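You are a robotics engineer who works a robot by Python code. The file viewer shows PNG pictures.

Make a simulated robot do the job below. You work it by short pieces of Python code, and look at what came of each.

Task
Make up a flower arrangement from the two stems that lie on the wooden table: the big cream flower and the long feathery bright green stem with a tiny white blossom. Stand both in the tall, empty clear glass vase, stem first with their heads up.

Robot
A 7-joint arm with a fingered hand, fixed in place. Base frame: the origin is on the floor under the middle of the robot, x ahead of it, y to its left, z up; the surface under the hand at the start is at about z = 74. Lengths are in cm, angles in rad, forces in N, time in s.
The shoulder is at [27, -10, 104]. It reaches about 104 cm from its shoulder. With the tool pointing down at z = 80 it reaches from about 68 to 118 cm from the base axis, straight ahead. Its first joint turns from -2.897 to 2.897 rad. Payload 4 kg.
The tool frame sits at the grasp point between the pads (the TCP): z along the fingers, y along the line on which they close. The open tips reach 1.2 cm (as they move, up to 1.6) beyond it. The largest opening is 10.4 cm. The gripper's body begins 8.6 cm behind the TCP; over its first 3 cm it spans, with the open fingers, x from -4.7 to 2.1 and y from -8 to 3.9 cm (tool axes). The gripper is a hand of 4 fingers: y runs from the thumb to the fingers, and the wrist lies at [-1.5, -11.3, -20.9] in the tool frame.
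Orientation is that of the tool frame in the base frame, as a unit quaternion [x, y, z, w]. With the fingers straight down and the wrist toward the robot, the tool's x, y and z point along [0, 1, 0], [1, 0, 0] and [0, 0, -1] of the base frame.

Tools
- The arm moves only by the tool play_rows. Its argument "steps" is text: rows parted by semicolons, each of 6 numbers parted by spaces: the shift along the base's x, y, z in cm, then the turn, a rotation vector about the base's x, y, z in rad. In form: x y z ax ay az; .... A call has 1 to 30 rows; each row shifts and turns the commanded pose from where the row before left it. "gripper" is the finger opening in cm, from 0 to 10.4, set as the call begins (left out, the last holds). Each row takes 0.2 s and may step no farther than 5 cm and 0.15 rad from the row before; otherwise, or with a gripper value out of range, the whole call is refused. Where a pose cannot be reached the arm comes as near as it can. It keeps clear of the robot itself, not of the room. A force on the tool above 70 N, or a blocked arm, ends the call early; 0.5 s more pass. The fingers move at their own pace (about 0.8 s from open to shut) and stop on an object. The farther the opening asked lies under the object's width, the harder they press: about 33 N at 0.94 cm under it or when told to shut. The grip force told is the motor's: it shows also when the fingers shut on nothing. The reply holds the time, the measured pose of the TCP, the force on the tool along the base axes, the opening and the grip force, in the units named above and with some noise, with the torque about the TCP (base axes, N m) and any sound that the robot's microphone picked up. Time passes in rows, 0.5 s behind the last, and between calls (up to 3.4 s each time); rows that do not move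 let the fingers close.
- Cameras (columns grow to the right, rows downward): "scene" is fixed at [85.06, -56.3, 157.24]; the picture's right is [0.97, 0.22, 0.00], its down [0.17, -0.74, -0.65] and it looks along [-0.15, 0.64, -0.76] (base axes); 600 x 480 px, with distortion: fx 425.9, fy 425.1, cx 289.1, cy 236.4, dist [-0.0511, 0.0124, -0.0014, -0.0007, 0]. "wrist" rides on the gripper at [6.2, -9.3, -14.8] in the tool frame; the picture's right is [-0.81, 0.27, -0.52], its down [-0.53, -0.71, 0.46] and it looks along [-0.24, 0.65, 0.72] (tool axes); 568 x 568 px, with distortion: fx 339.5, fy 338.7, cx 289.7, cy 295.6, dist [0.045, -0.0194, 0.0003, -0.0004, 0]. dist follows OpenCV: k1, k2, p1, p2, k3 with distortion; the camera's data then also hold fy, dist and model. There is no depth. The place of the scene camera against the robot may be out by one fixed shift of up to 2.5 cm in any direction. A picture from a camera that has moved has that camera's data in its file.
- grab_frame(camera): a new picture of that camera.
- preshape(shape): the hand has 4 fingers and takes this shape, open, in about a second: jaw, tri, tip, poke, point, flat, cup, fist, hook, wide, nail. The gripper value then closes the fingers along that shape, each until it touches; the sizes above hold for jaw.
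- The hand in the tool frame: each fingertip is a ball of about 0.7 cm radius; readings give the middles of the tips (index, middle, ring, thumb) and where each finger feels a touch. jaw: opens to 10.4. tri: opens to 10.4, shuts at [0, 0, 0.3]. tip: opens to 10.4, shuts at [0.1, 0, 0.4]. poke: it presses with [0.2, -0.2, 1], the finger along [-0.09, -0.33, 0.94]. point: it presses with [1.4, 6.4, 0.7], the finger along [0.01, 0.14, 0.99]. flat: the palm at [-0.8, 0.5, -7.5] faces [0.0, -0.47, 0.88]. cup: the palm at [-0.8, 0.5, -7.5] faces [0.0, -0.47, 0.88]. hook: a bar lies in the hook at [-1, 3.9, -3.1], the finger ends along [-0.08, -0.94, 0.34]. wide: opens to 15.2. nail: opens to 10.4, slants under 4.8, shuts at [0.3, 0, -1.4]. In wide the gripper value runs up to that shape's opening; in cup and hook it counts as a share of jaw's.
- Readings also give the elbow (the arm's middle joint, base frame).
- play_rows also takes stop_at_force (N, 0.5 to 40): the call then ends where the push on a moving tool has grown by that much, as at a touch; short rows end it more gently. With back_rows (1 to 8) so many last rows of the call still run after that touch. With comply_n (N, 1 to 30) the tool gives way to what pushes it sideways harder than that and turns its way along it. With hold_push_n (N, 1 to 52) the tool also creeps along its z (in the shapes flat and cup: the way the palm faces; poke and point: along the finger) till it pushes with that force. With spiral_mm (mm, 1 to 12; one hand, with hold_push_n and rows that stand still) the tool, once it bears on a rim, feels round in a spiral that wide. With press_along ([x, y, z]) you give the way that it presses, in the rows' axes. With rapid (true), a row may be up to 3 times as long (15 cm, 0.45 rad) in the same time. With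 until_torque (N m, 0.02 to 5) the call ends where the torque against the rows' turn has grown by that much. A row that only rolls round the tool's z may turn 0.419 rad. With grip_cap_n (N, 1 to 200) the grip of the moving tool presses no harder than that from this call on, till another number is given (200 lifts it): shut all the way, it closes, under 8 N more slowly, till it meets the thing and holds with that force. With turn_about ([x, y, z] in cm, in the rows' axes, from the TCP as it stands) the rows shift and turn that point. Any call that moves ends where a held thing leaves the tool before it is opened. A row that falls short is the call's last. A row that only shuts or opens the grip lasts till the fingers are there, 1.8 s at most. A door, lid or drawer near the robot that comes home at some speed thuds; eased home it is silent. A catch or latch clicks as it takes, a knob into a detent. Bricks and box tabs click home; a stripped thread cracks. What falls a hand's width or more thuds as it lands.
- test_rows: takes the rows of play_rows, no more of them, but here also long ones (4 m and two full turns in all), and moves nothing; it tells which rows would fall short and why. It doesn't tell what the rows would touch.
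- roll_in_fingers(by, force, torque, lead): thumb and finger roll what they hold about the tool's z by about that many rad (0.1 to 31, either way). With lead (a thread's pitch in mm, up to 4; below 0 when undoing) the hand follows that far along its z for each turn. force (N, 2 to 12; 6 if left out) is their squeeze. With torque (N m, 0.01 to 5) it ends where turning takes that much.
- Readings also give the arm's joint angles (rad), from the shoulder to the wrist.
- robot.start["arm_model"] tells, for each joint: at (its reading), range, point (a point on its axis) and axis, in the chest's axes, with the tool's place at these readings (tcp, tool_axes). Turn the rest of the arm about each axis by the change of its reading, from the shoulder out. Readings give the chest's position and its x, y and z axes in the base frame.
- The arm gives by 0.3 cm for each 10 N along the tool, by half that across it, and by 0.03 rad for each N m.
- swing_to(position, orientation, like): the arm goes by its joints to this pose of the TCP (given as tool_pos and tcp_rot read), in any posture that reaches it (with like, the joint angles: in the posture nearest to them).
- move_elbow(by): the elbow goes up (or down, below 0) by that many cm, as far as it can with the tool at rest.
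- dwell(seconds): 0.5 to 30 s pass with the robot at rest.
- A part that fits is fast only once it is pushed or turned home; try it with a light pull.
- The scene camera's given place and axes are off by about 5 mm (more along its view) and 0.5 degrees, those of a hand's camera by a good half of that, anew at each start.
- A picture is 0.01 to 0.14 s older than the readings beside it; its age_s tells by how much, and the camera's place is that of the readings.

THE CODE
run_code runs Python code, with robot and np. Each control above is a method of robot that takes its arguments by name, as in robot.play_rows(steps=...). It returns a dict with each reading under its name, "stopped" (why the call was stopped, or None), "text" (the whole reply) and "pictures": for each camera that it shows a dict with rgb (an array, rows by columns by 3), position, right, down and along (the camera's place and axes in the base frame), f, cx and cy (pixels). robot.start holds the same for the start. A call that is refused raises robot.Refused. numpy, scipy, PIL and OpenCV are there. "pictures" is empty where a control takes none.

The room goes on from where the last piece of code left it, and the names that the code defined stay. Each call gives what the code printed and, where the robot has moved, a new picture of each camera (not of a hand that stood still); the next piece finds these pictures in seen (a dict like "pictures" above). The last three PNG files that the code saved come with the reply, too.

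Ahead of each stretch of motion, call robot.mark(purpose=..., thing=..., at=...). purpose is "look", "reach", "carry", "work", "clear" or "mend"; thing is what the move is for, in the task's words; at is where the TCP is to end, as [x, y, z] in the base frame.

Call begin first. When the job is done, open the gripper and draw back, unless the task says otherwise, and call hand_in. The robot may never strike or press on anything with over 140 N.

Request:
begin()

```text
The code runs in /workdir/runs/start0.
time: 0.0
tool_pos: [44.86, 34.18, 109.7]
tcp_rot: [0.707, 0.707, -0.001, -0.001]
contact_force: [0.4, -1.0, -0.9]
torque: [0.01, -0.01, -0.01]
gripper_width: 10.37
grasp_force: 0.0
shape: jaw
fingertips: [[0.63, 5.75, 0.31], [-1.16, 5.89, 0.47], [-2.82, 5.88, 0.01], [0.0, -5.92, 0.18]]
joint angles: [-1.421, 0.103, 0.003, 1.981, -0.74, 1.084, 1.792]
elbow: [28.33, -1.81, 145.87]
chest position: [27.05, -0.11, 103.89]
chest axes: [[1.0, -0.0002, -0.0013], [0.0002, 1.0, 0.0], [0.0013, 0.0, 1.0]]
at 0 s; pictures: scene, wrist
```

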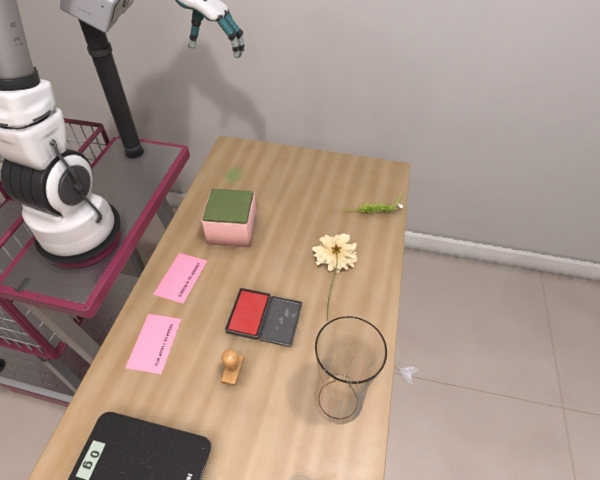

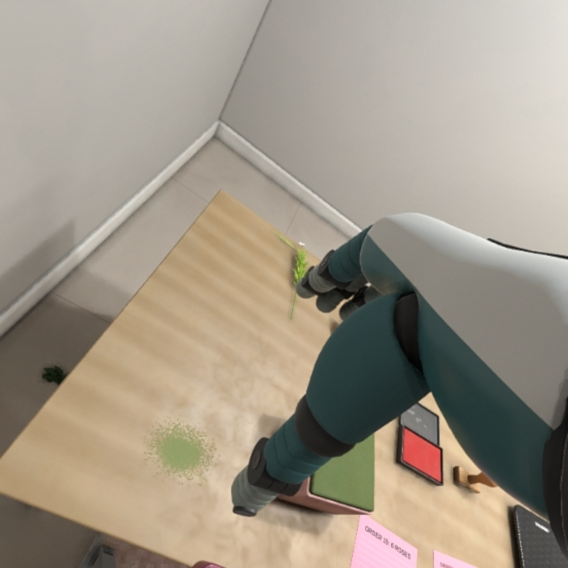

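```python
import numpy as np, cv2, json
from PIL import Image
s=robot.start
print([ (k,type(v)) for k,v in s.items()])
print(s['arm_model'])
for n,p in s['pictures'].items():
    print(n,{k:v for k,v in p.items() if k!='rgb'})
    Image.fromarray(p['rgb']).save(f'start_{n}.png')
im=Image.fromarray(s['pictures']['scene']['rgb'])
im.crop((280,170,440,440)).resize((800,1350),Image.LANCZOS).save('a.png')
im=Image.fromarray(s['pictures']['wrist']['rgb'])
im.crop((240,200,380,340)).resize((980,980),Image.LANCZOS).save('b.png')
```

```text
[('stopped', <class 'NoneType'>), ('text', <class 'str'>), ('time', <class 'float'>), ('tool_pos', <class 'list'>), ('tcp_rot', <class 'list'>), ('contact_force', <class 'list'>), ('torque', <class 'list'>), ('gripper_width', <class 'float'>), ('grasp_force', <class 'float'>), ('shape', <class 'str'>), ('fingertips', <class 'list'>), ('joint angles', <class 'list'>), ('elbow', <class 'list'>), ('chest position', <class 'list'>), ('chest axes', <class 'list'>), ('pictures', <class 'dict'>), ('arm_model', <class 'dict'>)]
{'at': [-1.42017, 0.10297, 0.00367, 1.98095, -0.74019, 1.08333, 1.79228], 'range': [[-2.86234, 2.86234], [-1.46608, 2.05949], [-2.56563, 2.56563], [0.03491, 2.56563], [-2.86234, 2.86234], [-2.00713, 2.00713], [-3.00197, 3.00197]], 'point': [[-0.12, -10.0, -14.3], [-0.14, -10.01, 0.1], [0.04, -8.71, 12.76], [1.04, -1.76, 41.87], [2.87, 10.55, 39.46], [6.14, 32.59, 26.91], [10.36, 32.59, 21.33]], 'axis': [[0.0013, 0.0, -1.0], [-0.9887, 0.15, -0.0013], [0.0141, 0.1015, 0.9947], [-0.9892, 0.1464, -0.0009], [0.128, 0.8619, -0.4906], [-0.7782, -0.2193, -0.5884], [0.6031, -0.0001, -0.7977]], 'slides': [False, False, False, False, False, False, False], 'tcp': [17.52, 34.09, 6.01], 'tool_axes': [[0.0003, 1.0, 0.0001], [1.0, -0.0003, 0.0016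], [0.0016, 0.0001, -1.0]]}
scene {'position': array([ 85.06, -56.3 , 157.24]), 'right': array([0.9749, 0.2227, 0.    ]), 'down': array([ 0.1688, -0.739 , -0.6523]), 'along': array([-0.1452,  0.6359, -0.758 ]), 'f': 425.9, 'cx': 289.1, 'cy': 236.4, 'fy': 425.1, 'dist': array([-0.0511,  0.0124, -0.0014, -0.0007,  0.    ]), 'model': 'radial', 'age_s': 0.022}
wrist {'position': array([ 35.68,  40.18, 124.58]), 'right': array([ 0.2762, -0.81  ,  0.5173]), 'down': array([-0.7135, -0.5334, -0.4543]), 'along': array([ 0.644 , -0.2436, -0.7252]), 'f': 339.5, 'cx': 289.7, 'cy': 295.6, 'fy': 338.7, 'dist': array([ 0.045 , -0.0194,  0.0003, -0.0004,  0.    ]), 'model': 'radial', 'age_s': 0.034}
at 0 s; pictures: start_wrist.png, a.png, b.png
```

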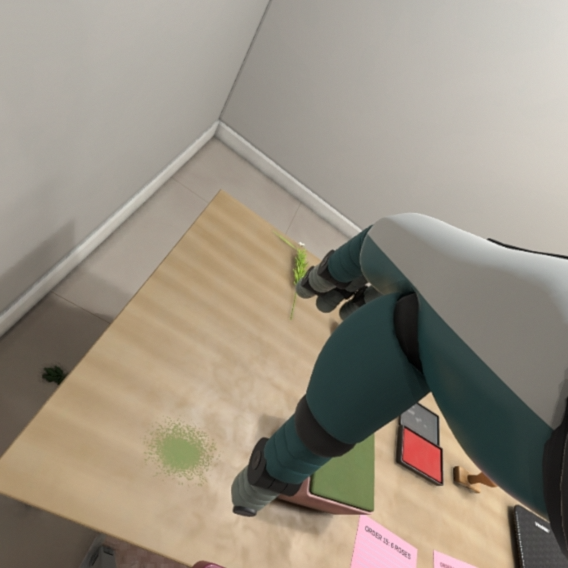

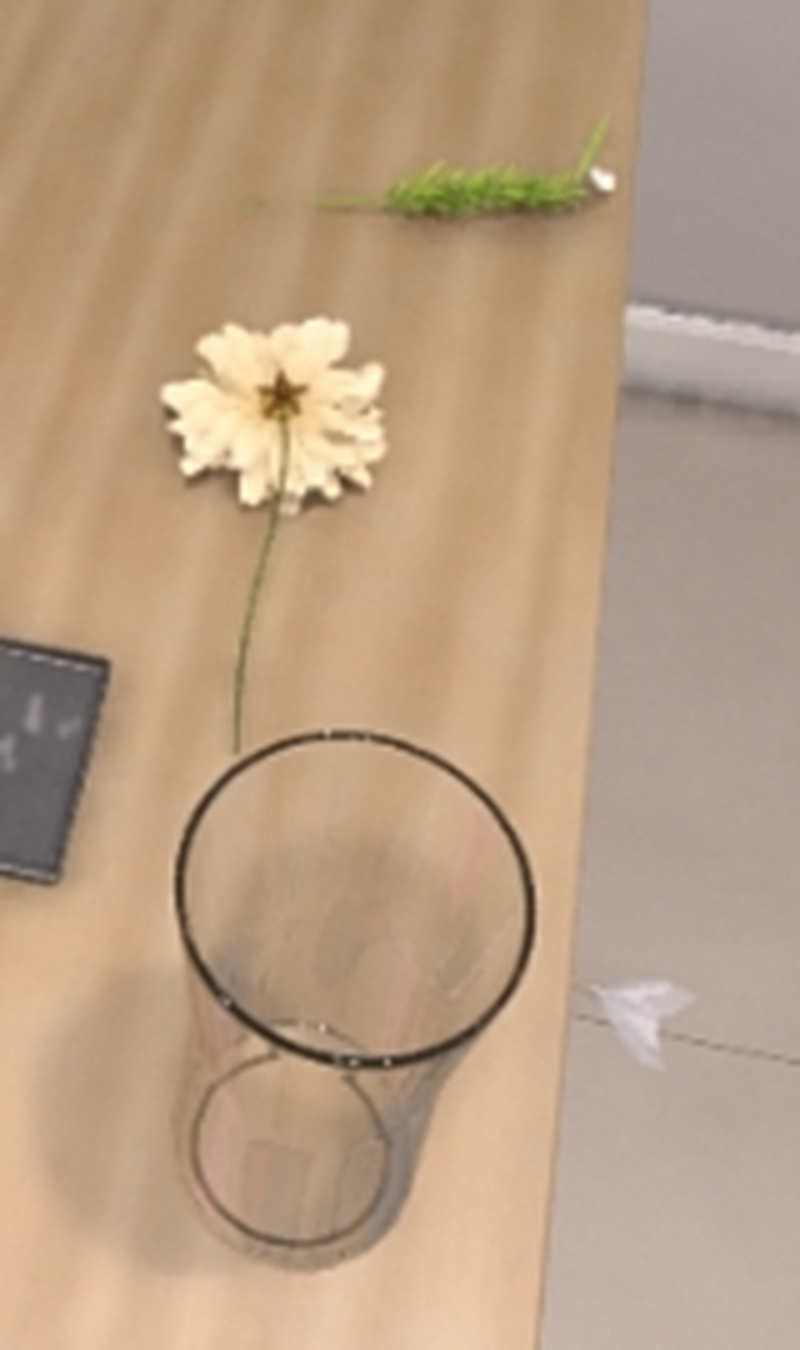

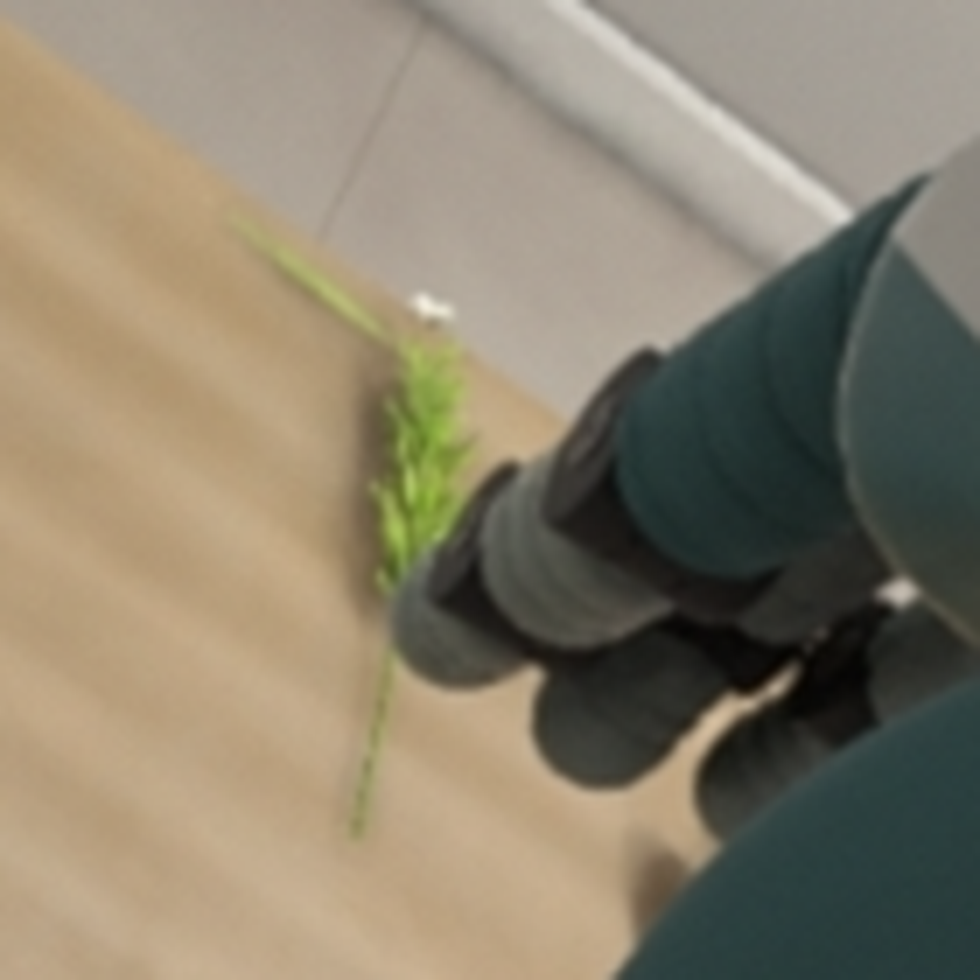

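```python
from scipy.spatial.transform import Rotation as Rot
def K(p): return np.array([[p['f'],0,p['cx']],[0,p.get('fy',p['f']),p['cy']],[0,0,1.]])
def Rc(p): return np.array([p['right'],p['down'],p['along']],float)
def ray(p,uv):
    x=cv2.undistortPoints(np.array(uv,float).reshape(-1,1,2),K(p),np.array(p['dist'],float)).reshape(-1,2)[0]
    d=Rc(p).T@np.array([x[0],x[1],1.]); return d/np.linalg.norm(d)
def onz(p,uv,z):
    d=ray(p,uv); o=np.array(p['position'],float); return o+d*(z-o[2])/d[2]
def proj(p,X):
    X=np.atleast_2d(np.array(X,float)); Xc=(X-np.array(p['position']))@Rc(p).T
    uv,_=cv2.projectPoints(Xc.reshape(-1,1,3),np.zeros(3),np.zeros(3),K(p),np.array(p['dist'],float))
    return uv.reshape(-1,2)
def tri(obs):
    A=np.zeros((3,3));b=np.zeros(3)
    for p,uv in obs:
        d=ray(p,uv);M=np.eye(3)-np.outer(d,d);A+=M;b+=M@np.array(p['position'])
    X=np.linalg.solve(A,b)
    res=[np.linalg.norm(np.cross(ray(p,uv),X-np.array(p['position']))) for p,uv in obs]
    return X,np.round(res,2)
def avg(cam,n=6):
    ps=[robot.grab_frame(camera=cam) for _ in range(n)]
    ps=[r['pictures'][cam] for r in ps]
    p=dict(ps[-1]); p['rgb']=np.mean([q['rgb'].astype(float) for q in ps],0).round().astype(np.uint8)
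    for k in ['position','right','down','along']: p[k]=np.mean([q[k] for q in ps],0)
    return p
from PIL import ImageDraw
def crop(p,box,sc,name,pts=None,grid=10):
    im=Image.fromarray(p['rgb']).crop(box); im=im.resize((int(im.width*sc),int(im.height*sc)),Image.BICUBIC)
    d=ImageDraw.Draw(im)
    if grid:
        for u in range((box[0]//grid+1)*grid,box[2],grid):
            x=(u-box[0]+.5)*sc; d.line([x,0,x,8],fill=(255,0,0)); d.text((x-8,9),str(u),fill=(255,0,0))
        for v in range((box[1]//grid+1)*grid,box[3],grid):
            y=(v-box[1]+.5)*sc; d.line([0,y,8,y],fill=(255,0,0)); d.text((10,y-5),str(v),fill=(255,0,0))
    if pts is not None:
        for u,v in pts:
            x=(u-box[0]+.5)*sc;y=(v-box[1]+.5)*sc; d.ellipse([x-2,y-2,x+2,y+2],outline=(0,0,255))
    im.save(name)
S0=avg('scene',8);W0=avg('wrist',8)
print(W0['position'],W0['along'])
crop(S0,(140,120,420,400),4,'a.png',grid=20)
crop(W0,(280,340,568,568),4,'b.png',grid=20)
crop(S0,(130,0,290,80),6,'c.png')
```

```text
[ 35.68  40.18 124.58] [ 0.644  -0.2436 -0.7252]
at 0 s; pictures: a.png, b.png, c.png
```

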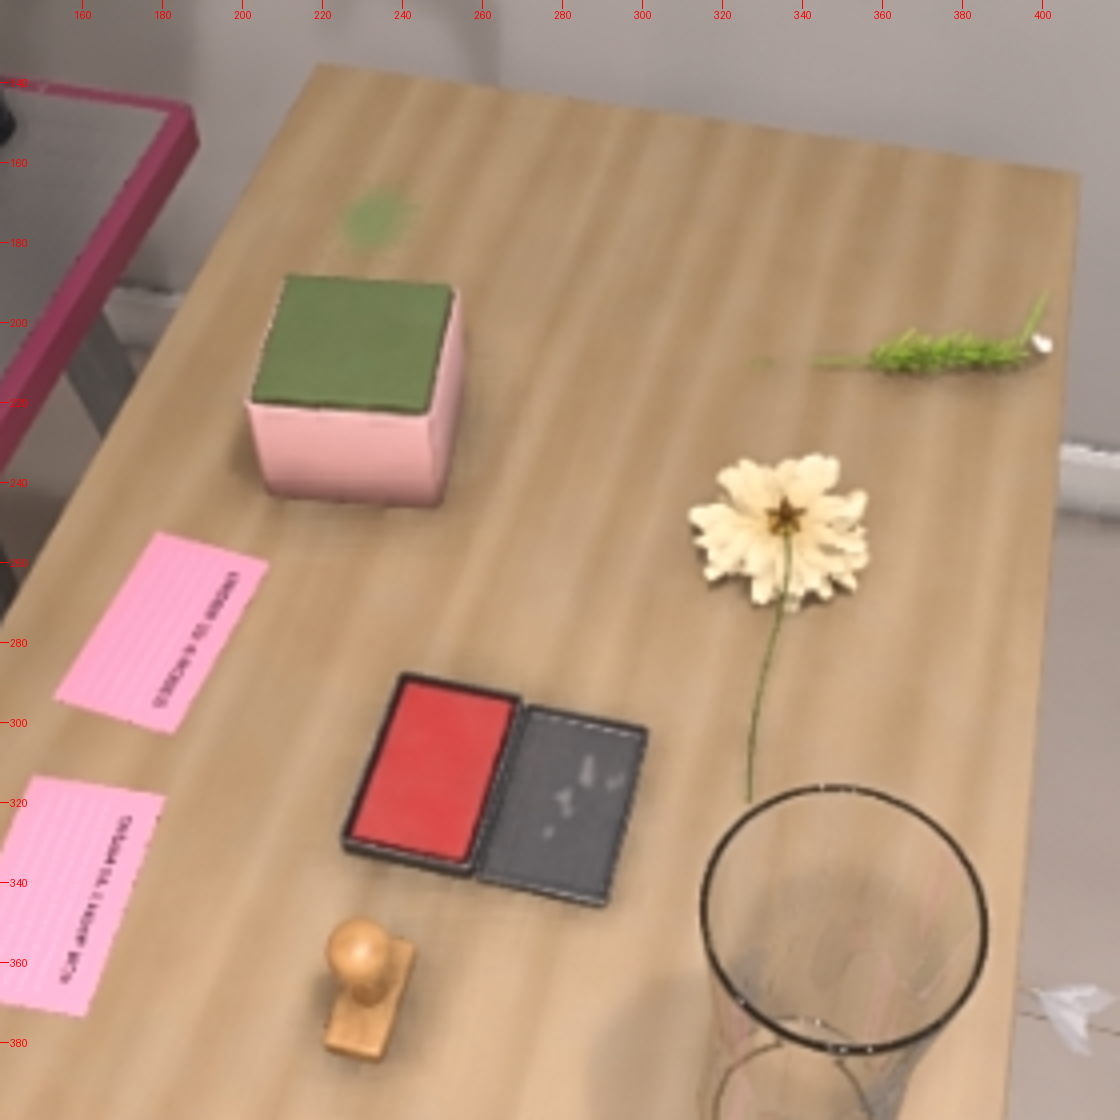

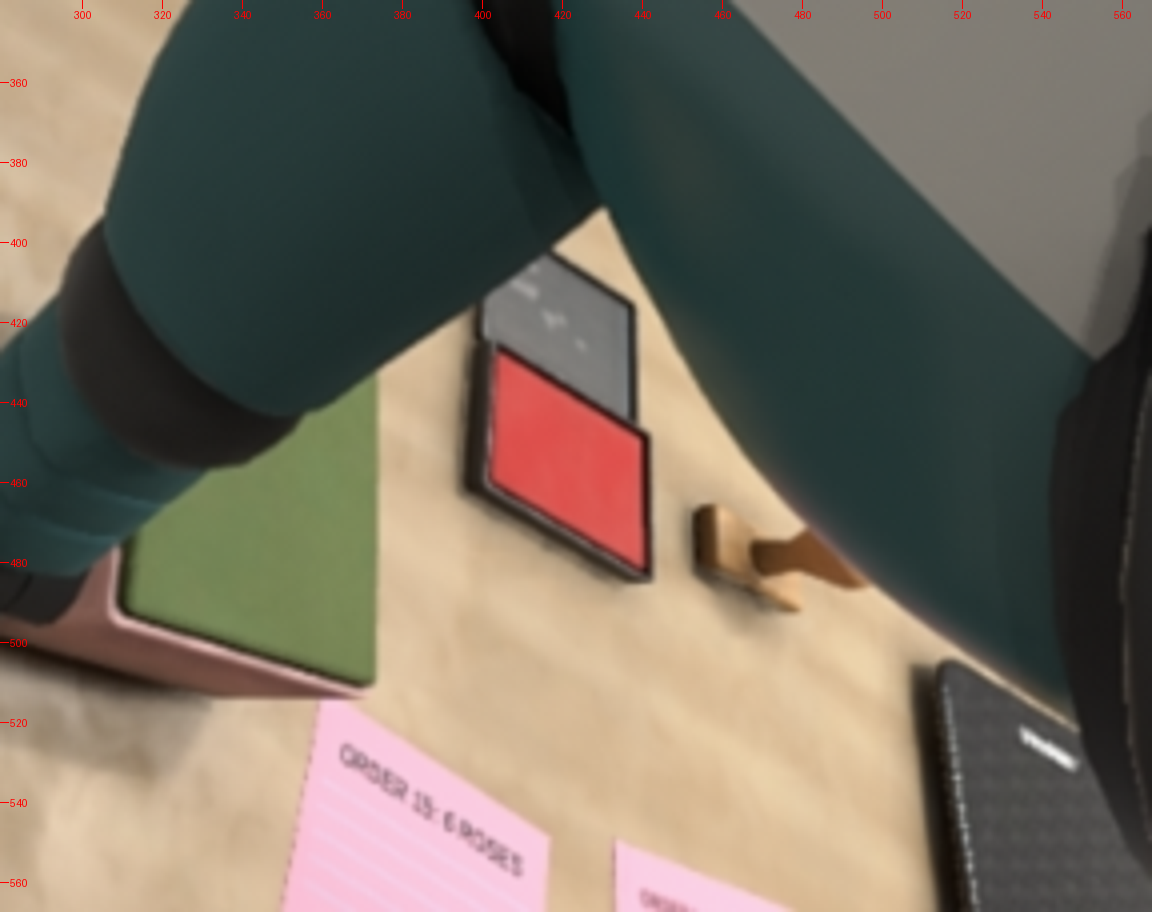

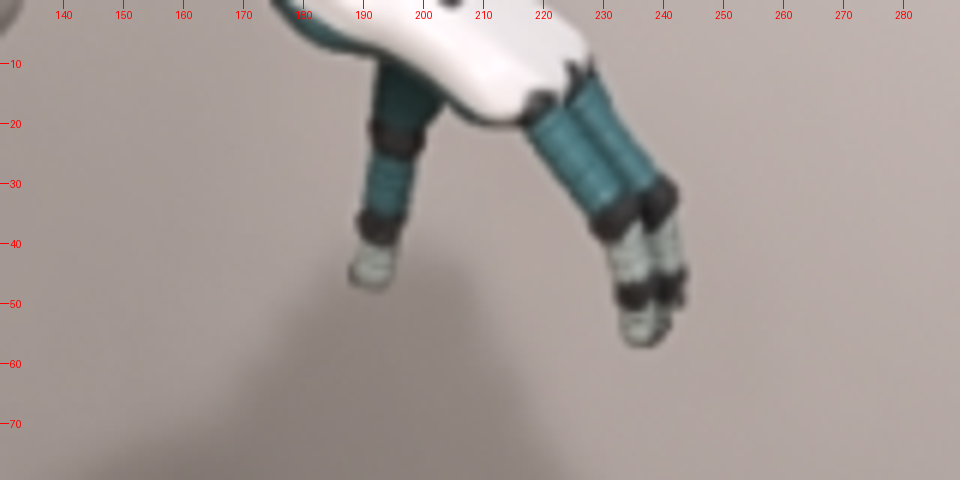

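```python
def tool_R(r): return Rot.from_quat(r['tcp_rot']).as_matrix()
def tips_w(r): return np.array(r['tool_pos'])+np.array(r['fingertips'])@tool_R(r).T
print(tips_w(s)); print(proj(S0,tips_w(s))); print(proj(W0,tips_w(s)))
corr={'corner':((409.5,162.5),(220,190)),'spot':((233.5,174),(180,449)),
'r1':((241.3,290.3),(402,459.5)),'r2':((267.7,295),(403.7,426.7)),'r3':((255.5,334.5),(440,448.5)),'r4':((227,328),(440.3,481.5)),
'lid':((291,345.5),(438,415.5)),'c1':((182.5,302.5),(416.7,548.5)),'c2':((180.7,318.7),(433,549.3)),
'blos':((400,205.3),(301,243.4)),'end':((327,209.5),(290.5,319.2)),'f1':((211,188),(310.5,491)),'f2':((202.5,219),(373,510))}
for k,(a,b) in corr.items():
    X,res=tri([(S0,a),(W0,b)]); print(k,X.round(1),res,onz(S0,a,74).round(1),onz(W0,b,74).round(1))
crop(W0,(130,160,330,360),5,'a.png',grid=10,pts=proj(W0,tips_w(s)))
crop(S0,(305,180,415,330),8,'b.png',grid=10)
crop(S0,(295,305,405,435),8,'c.png',grid=10)
```

```text
[[ 50.60910005  34.81       109.37373536]
 [ 50.74864687  33.02       109.21333996]
 [ 50.73994818  31.36       109.67336641]
 [ 38.93951449  34.18       109.5367475 ]]
[[232.43710793  58.14406665]
 [230.69276036  62.44112267]
 [228.19265522  63.9435052 ]
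 [184.85475542  53.83260737]]
[[299.08738425 282.03064249]
 [319.94822119 296.33168976]
 [343.58435337 306.54769961]
 [241.64449943 478.29071967]]
corner [97.  47.6 74.5] [1.89 1.89] [98.3 50.7 74. ] [95.  46.6 74. ]
spot [47.4 30.8 75.9] [1.33 1.33] [47.7 33.6 74. ] [46.6 29.8 74. ]
r1 [61.4 -7.  76.2] [1.26 1.26] [62.  -5.1 74. ] [61.4 -9.7 74. ]
r2 [67.6 -7.  76.2] [1.27 1.27] [68.3 -5.  74. ] [67.8 -9.7 74. ]
r3 [ 67.7 -17.   76.1] [1.19 1.19] [ 68.3 -15.4  74. ] [ 67.9 -20.   74. ]
r4 [ 61.4 -16.8  76.2] [1.14 1.14] [ 61.8 -15.3  74. ] [ 61.5 -19.9  74. ]
lid [ 75.3 -17.5  75.3] [1.35 1.35] [ 76.3 -16.2  74. ] [ 75.  -19.5  74. ]
c1 [ 49.3 -12.3  75.1] [1.02 1.02] [ 49.8 -11.3  74. ] [ 48.7 -14.   74. ]
c2 [ 50.4 -16.2  75. ] [1.04 1.04] [ 51.  -15.4  74. ] [ 49.8 -17.9  74. ]
blos [94.9 26.6 76.9] [1.61 1.61] [96.5 31.4 74. ] [96.2 25.2 74. ]
end [76.  22.4 75.5] [1.59 1.59] [77.  25.3 74. ] [75.5 21.3 74. ]
f1 [47.4 15.6 84.4] [1.15 1.15] [43.2 26.4 74. ] [49.2  8.5 74. ]
f2 [48.9  5.4 84.1] [1.15 1.15] [45.1 14.4 74. ] [50.9 -4.  74. ]
at 0 s; pictures: a.png, b.png, c.png
```

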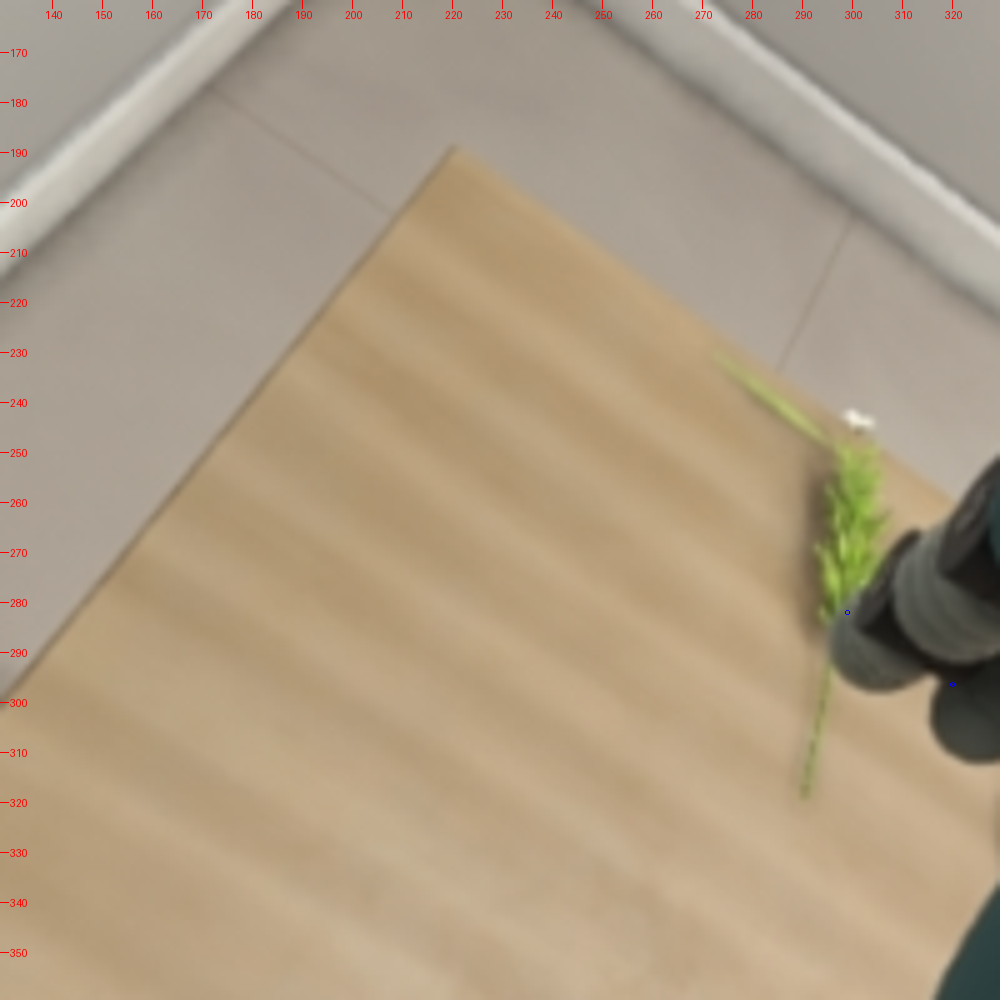

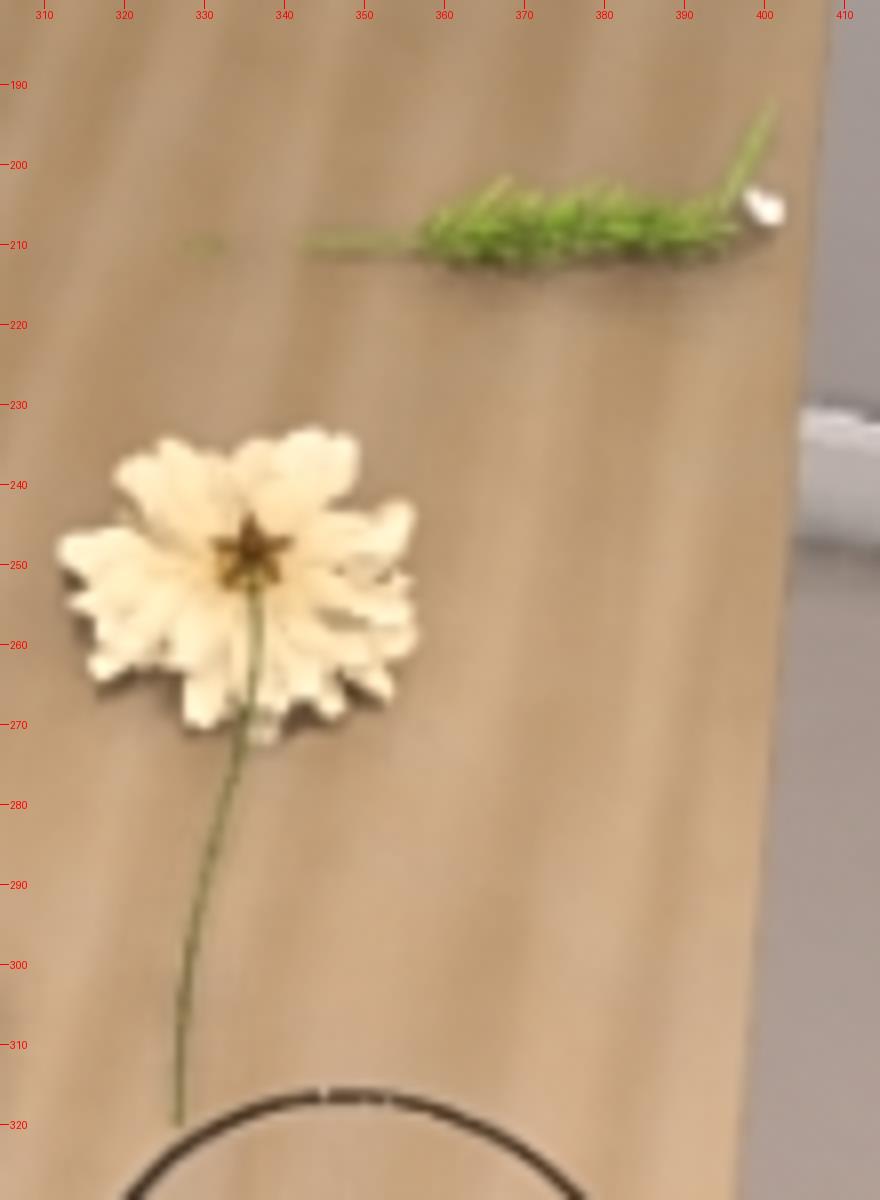

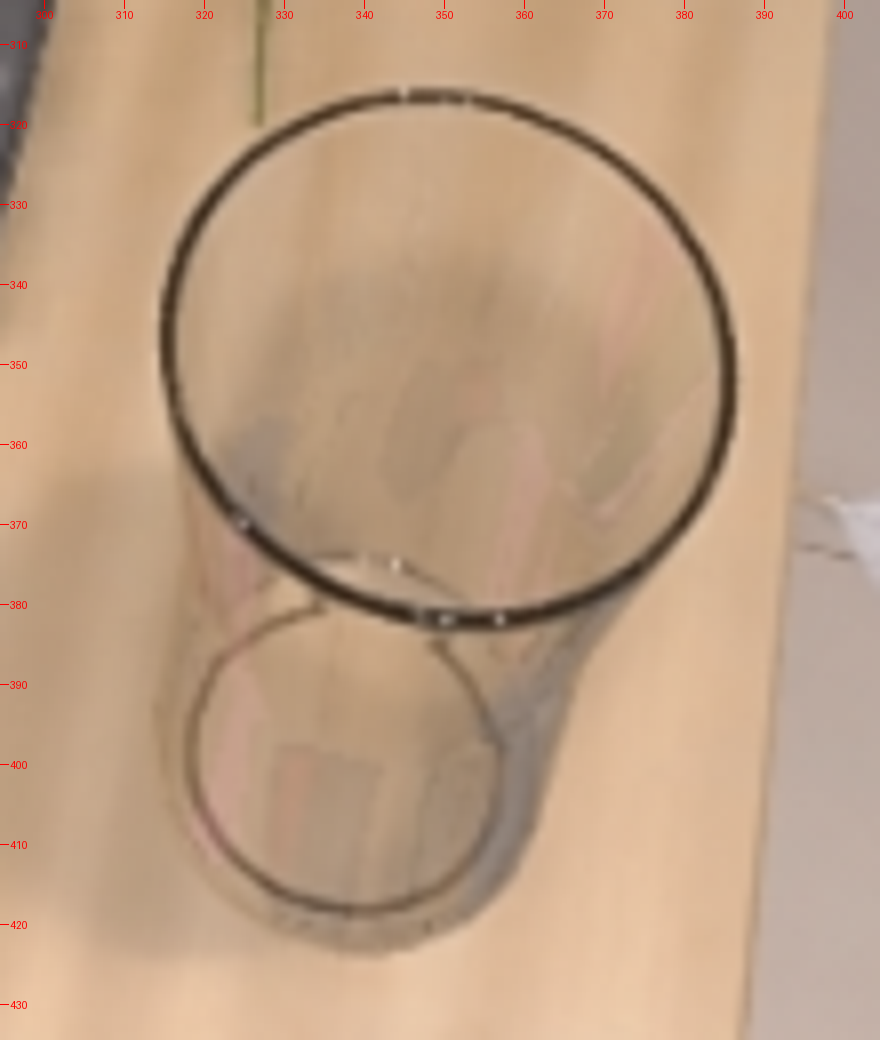

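```python
from scipy.optimize import least_squares
def adj(p,dt,dr):
    q=dict(p); q['position']=np.array(p['position'])+dt; R=Rot.from_rotvec(dr).as_matrix()
    for k in ['right','down','along']: q[k]=R@np.array(p[k])
    return q
names=list(corr); ont=['corner','spot','c1','c2']
X0=np.array([tri([(S0,corr[k][0]),(W0,corr[k][1])])[0] for k in names])
tw=tips_w(s)
def f(x):
    Sa=adj(S0,x[0:3],x[3:6]);Wa=adj(W0,x[6:9],x[9:12]);zt=x[12];X=x[13:].reshape(-1,3)
    r=[x[0:3]/1.6,x[3:6]/0.007,x[6:9]/0.25,x[9:12]/0.004,[(zt-74)/0.8]]
    r.append(((proj(Sa,X)-np.array([corr[k][0] for k in names]))/0.6).ravel())
    r.append(((proj(Wa,X)-np.array([corr[k][1] for k in names]))/0.7).ravel())
    r.append([(X[names.index(k),2]-zt)/0.05 for k in ont])
    z=[X[names.index(k),2] for k in ['r1','r2','r3','r4']]; r.append((np.array(z)-np.mean(z))/0.05)
    r.append(((proj(Sa,tw[[2,3]])-np.array([(236.3,53.8),(191.3,44.5)]))/2).ravel())
    return np.concatenate(r)
o=least_squares(f,np.r_[np.zeros(12),74,X0.ravel()]); x=o.x
print(x[:13].round(3),o.cost); 
for k,X in zip(names,x[13:].reshape(-1,3)): print(k,X.round(1))
sdt,sdr=x[0:3],x[3:6]; zt=x[12]
Sa=adj(S0,sdt,sdr);Wa=adj(W0,x[6:9],x[9:12])
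print(proj(Sa,tw))
def circ(P):
    P=np.array(P)[:,:2];A=np.c_[2*P,np.ones(len(P))];c=np.linalg.lstsq(A,(P**2).sum(1),rcond=None)[0]
    r=np.sqrt(c[2]+c[0]**2+c[1]**2);return c[:2].round(2),round(r,2),np.std(np.linalg.norm(P-c[:2],axis=1)).round(2)
def cp(x,y,box=(295,305),sc=8): return (box[0]+x/sc-.5,box[1]+y/sc-.5)
rim=[cp(*a) for a in [(167,335),(200,210),(290,128),(430,96),(570,132),(680,222),(729,375),(700,500),(620,584),(470,622),(330,590),(243,523),(185,430)]]
base=[cp(*a) for a in [(191,750),(205,685),(260,630),(320,608),(500,765),(490,830),(440,890),(365,911),(280,893),(215,830)]]
for z in [0,.5,1,1.5]: print('base',z,circ([onz(Sa,u,zt+z) for u in base]))
for z in range(12,26,2): print('rim',z,circ([onz(Sa,u,zt+z) for u in rim]))
for u in [(327,320),(327.5,303),(330.5,287),(334.5,272),(336.3,257),(336,249),(312,248),(357,258),(344,233),(337,272)]:
    print(u,[onz(Sa,u,zt+z).round(1) for z in (0.2,2,4)])
```

```text
[-1.4130e+00 -8.5700e-01 -1.5860e+00 -5.0000e-03  1.0000e-03  3.0000e-03
  8.1000e-02  5.7000e-02  7.0000e-02  4.0000e-03 -4.0000e-03  0.0000e+00
  7.3943e+01] 5.245252018436429
corner [96.  46.9 73.9]
spot [46.9 30.1 74. ]
r1 [61.1 -8.3 75.2]
r2 [67.3 -8.2 75.3]
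r3 [ 67.3 -18.2  75.3]
r4 [ 61.1 -18.1  75.3]
lid [ 74.9 -18.6  74.6]
c1 [ 49.  -13.7  74. ]
c2 [ 50.1 -17.6  73.9]
blos [94.2 26.  76. ]
end [75.6 21.6 74.5]
f1 [47.1 14.3 82.9]
f2 [48.6  3.9 82.8]
[[240.32801658  48.18753047]
 [238.63138766  52.44671806]
 [236.1982549   53.85127206]
 [192.2179376   43.9062469 ]]
base 0 (array([ 86.14, -27.18]), np.float64(3.69), np.float64(0.03))
base 0.5 (array([ 86.13, -27.36]), np.float64(3.67), np.float64(0.03))
base 1 (array([ 86.11, -27.54]), np.float64(3.65), np.float64(0.03))
base 1.5 (array([ 86.1 , -27.73]), np.float64(3.62), np.float64(0.03))
rim 12 (array([ 86.53, -22.08]), np.float64(6.26), np.float64(0.05))
rim 14 (array([ 86.45, -23.08]), np.float64(6.09), np.float64(0.04))
rim 16 (array([ 86.37, -24.09]), np.float64(5.91), np.float64(0.04))
rim 18 (array([ 86.29, -25.1 ]), np.float64(5.73), np.float64(0.04))
rim 20 (array([ 86.2, -26.1]), np.float64(5.55), np.float64(0.04))
rim 22 (array([ 86.12, -27.11]), np.float64(5.37), np.float64(0.04))
rim 24 (array([ 86.04, -28.12]), np.float64(5.19), np.float64(0.04))
(327, 320) [array([ 81.2, -10.8,  74.1]), array([ 81.2, -11.8,  75.9]), array([ 81.3, -13. ,  77.9])]
(327.5, 303) [array([80.6, -6.6, 74.1]), array([80.6, -7.7, 75.9]), array([80.7, -8.9, 77.9])]
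(330.5, 287) [array([80.5, -2.2, 74.1]), array([80.6, -3.4, 75.9]), array([80.6, -4.8, 77.9])]
(334.5, 272) [array([80.7,  2.2, 74.1]), array([80.8,  0.8, 75.9]), array([80.8, -0.6, 77.9])]
(336.3, 257) [array([80.4,  6.7, 74.1]), array([80.5,  5.3, 75.9]), array([80.6,  3.7, 77.9])]
(336, 249) [array([80. ,  9.1, 74.1]), array([80. ,  7.6, 75.9]), array([80.1,  6. , 77.9])]
(312, 248) [array([74.2,  8.1, 74.1]), array([74.4,  6.7, 75.9]), array([74.6,  5.1, 77.9])]
(357, 258) [array([85.4,  7.5, 74.1]), array([85.3,  6.1, 75.9]), array([85.3,  4.5, 77.9])]
(344, 233) [array([81.1, 14.7, 74.1]), array([81.2, 13.1, 75.9]), array([81.2, 11.4, 77.9])]
(337, 272) [array([81.3,  2.3, 74.1]), array([81.3,  1. , 75.9]), array([81.4, -0.5, 77.9])]
at 0 s; pictures: none, as the robot has not moved
```

```python
am=s['arm_model'];chest=np.array([27.05,-0.05,103.95])
AP=np.array(am['point'],float);AA=np.array(am['axis'],float);AA/=np.linalg.norm(AA,axis=1)[:,None];q0=np.array(am['at']);rng=np.array(am['range'])
T0=np.array(am['tcp'],float);R0=Rot.from_matrix(np.array(am['tool_axes']).T).as_matrix()
def fk(q,allp=False):
    R=np.eye(3);t=np.zeros(3);pts=[]
    for i in range(7):
        pts.append(R@AP[i]+t+chest)
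        Ri=Rot.from_rotvec(AA[i]*(q[i]-q0[i])).as_matrix()
        t=t+R@(AP[i]-Ri@AP[i]);R=R@Ri
    if allp: return R@T0+t+chest,R@R0,np.array(pts)
    return R@T0+t+chest,R@R0
def ik(P,R,qi):
    def g(q):
        p,r=fk(q);return np.r_[p-P,30*Rot.from_matrix(r@R.T).as_rotvec(),0.05*(q-qi)]
    o=least_squares(g,np.clip(qi,rng[:,0]+.021,rng[:,1]-.021),bounds=(rng[:,0]+.02,rng[:,1]-.02));return o.x,np.linalg.norm(o.fun[:6])
def mkR(x,z):
    z=np.array(z,float);z/=np.linalg.norm(z);x=np.array(x,float);x-=z*(x@z);x/=np.linalg.norm(x);return np.c_[x,np.cross(z,x),z]
def Ry(a): return Rot.from_rotvec([0,a,0]).as_matrix()
def rows_str(rows): return '; '.join(' '.join(f'{v:.4f}' for v in r) for r in rows)
from scipy.interpolate import CubicSpline
from scipy.spatial.transform import RotationSpline
def path(wps,vmax=3.5,wmax=0.11,n=None,ease=True):
    # wps: list of (P,R); smooth curve through them, eased at both ends
    P=np.array([w[0] for w in wps],float);Rr=Rot.from_matrix(np.array([w[1] for w in wps]))
    seg=[max(np.linalg.norm(P[i+1]-P[i])/vmax,(Rr[i+1]*Rr[i].inv()).magnitude()/wmax,1e-3) for i in range(len(P)-1)]
    t=np.r_[0,np.cumsum(seg)]
    from scipy.interpolate import PchipInterpolator
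    cs=PchipInterpolator(t,P) if len(P)>2 else CubicSpline(t,P)
    rs=RotationSpline(t,Rr)
    if n is None: n=max(2,int(np.ceil(t[-1]))+(2 if ease else 0))
    w=np.ones(n)
    if ease and n>=5: w[0]=w[-1]=.35;w[1]=w[-2]=.75
    u=np.r_[0,np.cumsum(w)]/w.sum()*t[-1]
    PP=cs(u);RR=rs(u)
    rows=[np.r_[PP[i+1]-PP[i],(RR[i+1]*RR[i].inv()).as_rotvec()] for i in range(n)]
    return np.array(rows),PP,RR
cmdP=np.array([44.9,34.05,109.8]);cmdR=tool_R(s)
print(fk(q0)[0], s['tool_pos'])
hd=np.array([18.6,4.4,0]);hd/=np.linalg.norm(hd)
G=np.array([75.6,21.6,0])+15.5*hd+[0,0,75.4];print(G)
for opt in (1,-1):
  for th in (0,10,15,20,30):
    a=np.radians(th); z=-hd*np.sin(a)+np.array([0,0,-np.cos(a)]); R=mkR(opt*hd,z)
    rows,PP,RR=path([(cmdP,cmdR),(G-10*z,R),(G,R)])
    q=q0.copy()
    for p,r in zip(PP,RR): q,e=ik(p,r.as_matrix(),q)
    print(opt,th,q.round(2),round(e,2),fk(q,True)[2][[3,5]].round(0).tolist())
    t=robot.test_rows(steps=rows_str(rows)); print('   ',t['text'][:400])
```

```text
[ 44.57  34.04 109.96] [44.86, 34.18, 109.7]
[90.6837011  25.16818736 75.4       ]
1 0 [-0.77  1.27 -0.29  0.89 -0.32  1.29  2.12] 0.0 [[58.0, 18.0, 113.0], [87.0, 36.0, 96.0]]
    every row is in reach
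fingertips at the last pose, as now bent (base frame): [[92.4, 19.7, 75.2], [90.8, 19.2, 75.1], [89.1, 18.8, 75.5], [89.1, 30.9, 75.2]]
1 10 [-0.7   1.41 -0.25  0.57 -0.28  1.57  1.95] 0.0 [[60.0, 17.0, 107.0], [90.0, 37.0, 96.0]]
    every row is in reach
fingertips at the last pose, as now bent (base frame): [[92.4, 19.7, 75.1], [90.7, 19.2, 75.3], [89.2, 18.8, 76.0], [89.1, 30.9, 75.3]]
1 15 [-0.65  1.58 -0.23  0.2  -0.29  1.82  1.84] 0.27 [[61.0, 15.0, 100.0], [92.0, 37.0, 96.0]]
    would fall short: row 14, 15, 16, 17, 18, 19, 20 (row 14: the arm is stretched; short by 0.3 cm and 0.017 rad; another posture of the arm reaches the last pose)
fingertips at the last pose, as now bent (base frame): [[92.3, 19.7, 75.1], [90.7, 19.2, 75.4], [89.2, 18.9, 76.2], [89.1, 30.9, 75.3]]
1 20 [-0.64  1.58 -0.17  0.2  -0.33  1.85  1.8 ] 1.61 [[61.0, 15.0, 100.0], [92.0, 36.0, 96.0]]
    would fall short: row 13, 14, 15, 16, 17, 18, 19, 20, 21 (row 13: joint 6 at its end (1 is at the shoulder); short by 1.6 cm and 0.052 rad; no clear posture reaches the last pose from here; it does with the tool turned by [0.419, -0.279, -0.122] rad about the base axes)
fingertips at the last pose, as now bent (base frame): [[92.3, 19.7, 75.0], [90.7, 19.2, 75.5], [89.3, 18.9, 76.4], [89.1, 30.9, 
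1 30 [-0.62  1.58 -0.11  0.2  -0.36  1.93  1.71] 4.29 [[62.0, 14.0, 100.0], [93.0, 36.0, 96.0]]
    would fall short: row 12, 13, 14, 15, 16, 17, 18, 19, 20, 21, 22 (row 12: the arm is stretched; short by 3.0 cm and 0.087 rad; no clear posture reaches the last pose from here)
fingertips at the last pose, as now bent (base frame): [[92.2, 19.6, 74.9], [90.7, 19.2, 75.7], [89.5, 18.9, 76.9], [89.0, 30.9, 75.3]]
-1 0 [ 0.    1.3   0.77  1.09 -0.11  0.84 -1.48] 0.0 [[69.0, -7.0, 113.0], [95.0, 14.0, 96.0]]
    every row is in reach
fingertips at the last pose, as now bent (base frame): [[88.6, 30.7, 75.2], [90.2, 31.2, 75.1], [91.8, 31.6, 75.5], [91.8, 19.5, 75.2]]
-1 10 [-0.09  1.37  0.67  0.85 -0.    1.11 -1.44] 0.0 [[69.0, -4.0, 110.0], [98.0, 15.0, 96.0]]
    every row is in reach
fingertips at the last pose, as now bent (base frame): [[88.5, 30.7, 75.3], [90.1, 31.2, 74.9], [91.8, 31.6, 75.0], [91.8, 19.5, 75.2]]
-1 15 [-0.15  1.42  0.64  0.69  0.04  1.26 -1.41] 0.0 [[69.0, -2.0, 107.0], [100.0, 16.0, 95.0]]
    every row is in reach
fingertips at the last pose, as now bent (base frame): [[88.5, 30.7, 75.3], [90.1, 31.2, 74.8], [91.8, 31.6, 74.7], [91.8, 19.5, 75.2]]
-1 20 [-0.29  1.48  0.22  0.46  0.46  1.47 -1.46] 0.0 [[67.0, 3.0, 104.0], [102.0, 16.0, 95.0]]
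    would fall short: row 16, 17, 18, 19, 20 (row 16: the arm is stretched; short by 1.0 cm and 0.035 rad; another posture of the arm reaches the last pose)
fingertips at the last pose, as now bent (base frame): [[88.5, 30.7, 75.4], [90.0, 31.2, 74.7], [91.7, 31.6, 74.5], [91.8, 19.5, 75.3]]
-1 30 [-0.33  1.61  0.06  0.2   0.65  1.69 -1.32] 2.17 [[67.0, 4.0, 98.0], [102.0, 16.0, 93.0]]
    would fall short: row 14, 15, 16, 17, 18, 19, 20, 21, 22 (row 14: the arm is stretched; short by 2.2 cm and 0.087 rad; no clear posture reaches the last pose from here; it does with the tool turned by [0.401, -0.279, -0.192] rad about the base axes)
fingertips at the last pose, as now bent (base frame): [[88.5, 30.7, 75.5], [89.9, 31.1, 74.6], [91.5, 31.5, 74.1], [91.7, 19.5, 75.3]]
at 0 s; pictures: scene, wrist
```

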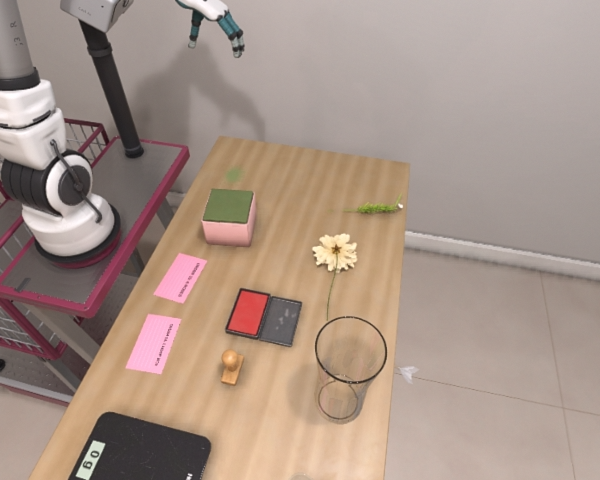

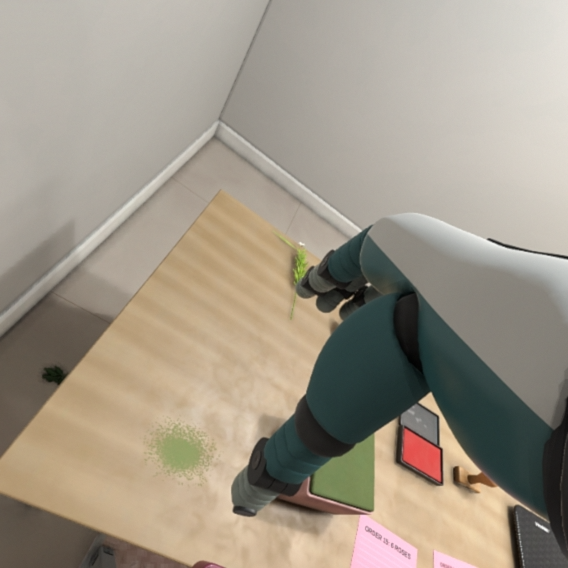

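```python
camP=np.array([6.2,-9.3,-14.8]);Rs=tool_R(s)
camR=Rc(W0)@Rs   # rows: right, down, along in tool axes
def wcam(P,R):
    q=dict(W0);q['position']=P+R@camP;M=camR@R.T;q['right'],q['down'],q['along']=M;return q
a=np.radians(8); zg=-hd*np.sin(a)+np.array([0,0,-np.cos(a)]); Rg=mkR(hd,zg)
def ring(c,r,z,n=24): t=np.linspace(0,2*np.pi,n);return np.c_[c[0]+r*np.cos(t),c[1]+r*np.sin(t),np.full(n,z)]
things=[np.array([[75.6,21.6,74.3],[94.2,26,76]]),ring((80,6.5),5.6,76),np.array([[80,6,78],[81.2,-10.8,74.2]]),ring((86.1,-27.4),5.3,96.5),ring((86.1,-27.4),4.5,74)]
tiles=[]
def Rz(a): return Rot.from_rotvec([0,0,a]).as_matrix()
for P,R in [(np.array([70,28,100.]),Rz(.5)@Rg),(np.array([78,26,96.]),Rz(.3)@Rg),(np.array([82,26,93.]),Rz(.15)@Rg),(np.array([86,25,90.]),Rg),(G-9*zg,Rg),(G-4*zg,Rg)]:
    im=W0['rgb'].copy();c=wcam(P,R)
    for T in things: cv2.polylines(im,[proj(c,T).round().astype(np.int32)],False,(255,0,0),2)
    tiles.append(cv2.resize(im,(400,400)))
Image.fromarray(np.vstack([np.hstack(tiles[:3]),np.hstack(tiles[3:])])).save('a.png')
```

```text
at 0 s; pictures: a.png
```

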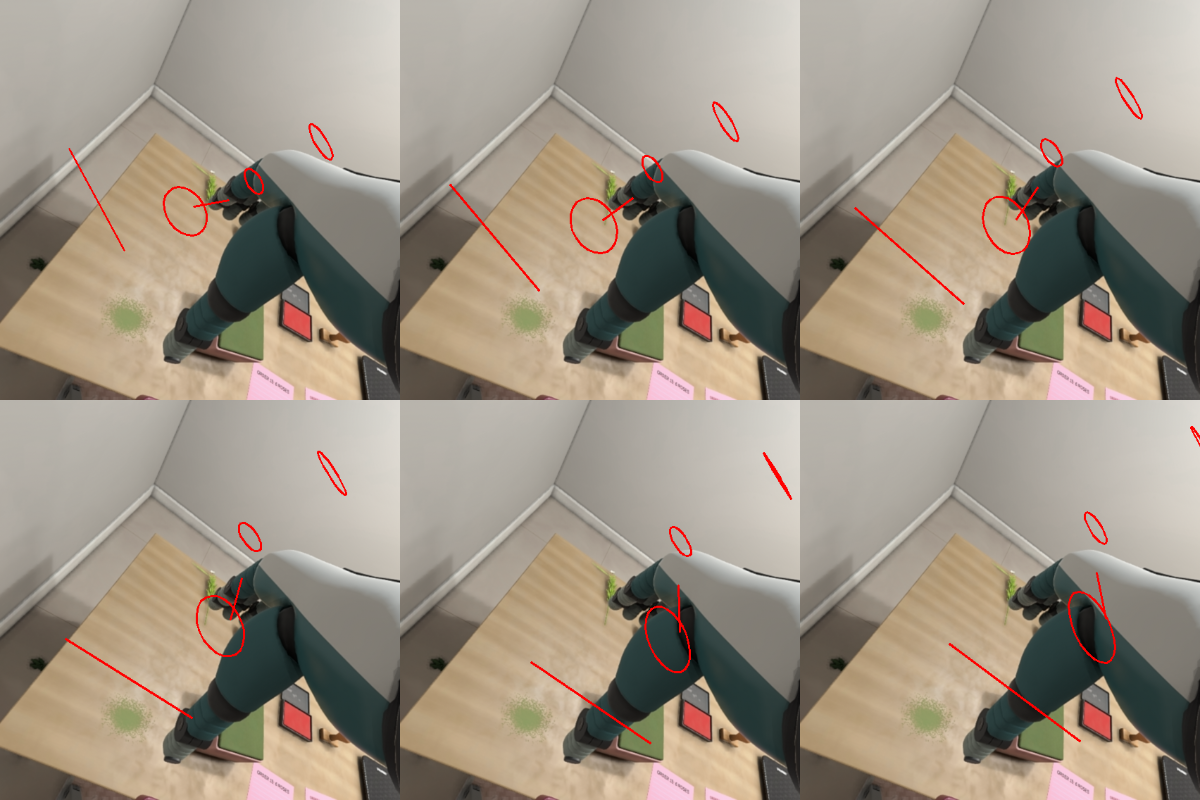

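```python
tiles=[]
for P,R in [(np.array([72,28,98.]),Rz(.2)@Rg),(np.array([75,27,96.]),Rz(.1)@Rg),(np.array([78,26,96.]),Rg),(np.array([78,26,93.]),Rg),(np.array([80,24,96.]),Rg),(np.array([82,24,95.]),Rg)]:
    im=W0['rgb'].copy();c=wcam(P,R)
    for T in things: cv2.polylines(im,[proj(c,T).round().astype(np.int32)],False,(255,0,0),2)
    tiles.append(cv2.resize(im,(400,400)))
Image.fromarray(np.vstack([np.hstack(tiles[:3]),np.hstack(tiles[3:])])).save('a.png')
```

```text
at 0 s; pictures: a.png
```

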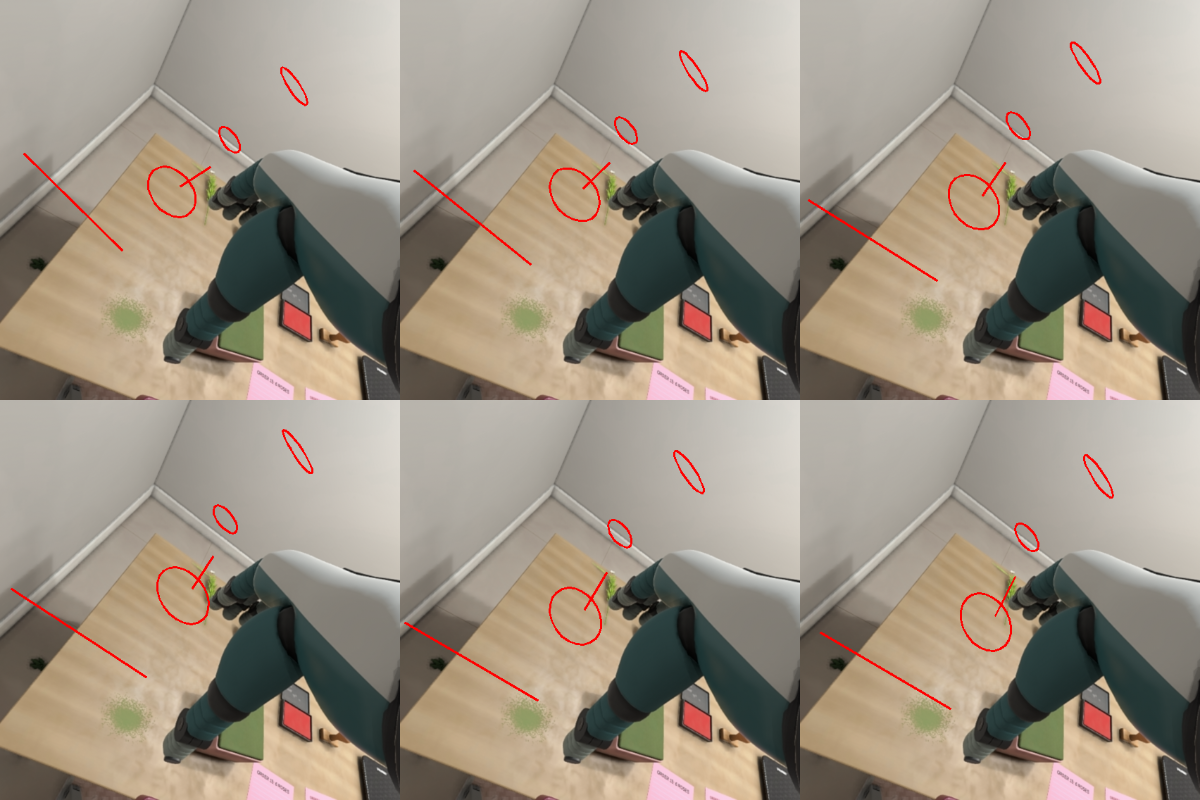

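```python
log=[]
def play(wps,vmax=3.5,wmax=0.11,n=None,ease=True,tail=0,**kw):
    global cmdP,cmdR,last
    rows,PP,RR=path([(cmdP,cmdR)]+wps,vmax,wmax,n,ease)
    if tail: rows=np.vstack([rows,np.zeros((tail,6))])
    r=robot.play_rows(steps=rows_str(rows),**kw); last=r; log.append(r)
    print(r['text'])
    if r['stopped'] is None: cmdP,cmdR=np.array(wps[-1][0],float),wps[-1][1]
    else: cmdP,cmdR=np.array(r['tool_pos']),tool_R(r)
    print('err',(np.array(r['tool_pos'])-wps[-1][0]).round(2),Rot.from_matrix(tool_R(r)@wps[-1][1].T).as_rotvec().round(3))
    return r
P1=np.array([80,26.5,94.])
robot.mark(purpose='reach',thing='feathery bright green stem',at=G.round(1).tolist())
r1=play([(P1,Rz(.05)@Rg)])
W1=avg('wrist',6);S1=avg('scene',4)
crop(W1,(0,230,260,450),4.5,'a.png',grid=20)
crop(W1,(190,180,350,350),6.5,'b.png',grid=10)
crop(W1,(270,50,470,240),5.5,'c.png',grid=10)
```

```text
time: 4.0
tool_pos: [79.65, 26.51, 93.94]
tcp_rot: [0.988, 0.14, -0.07, 0.012]
contact_force: [0.1, 0.2, -0.5]
torque: [0.0, -0.01, 0.05]
gripper_width: 10.36
grasp_force: 0.0
shape: jaw
fingertips: [[0.63, 5.75, 0.31], [-1.16, 5.89, 0.47], [-2.82, 5.88, 0.01], [0.0, -5.92, 0.18]]
joint angles: [-0.904, 0.869, -0.276, 1.196, -0.332, 1.491, 2.018]
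elbow: [49.42, 16.84, 128.7]
joints allow a turn about the tool's z of: [0.698, -4.363]
chest position: [27.1, -0.06, 103.87]
chest axes: [[1.0, 0.0, -0.0018], [0.0, 1.0, -0.0005], [0.0018, 0.0005, 1.0]]
err [-0.35  0.01 -0.06] [-0.005  0.001 -0.   ]
at 4 s; pictures: scene, wrist, a.png, b.png, c.png
```

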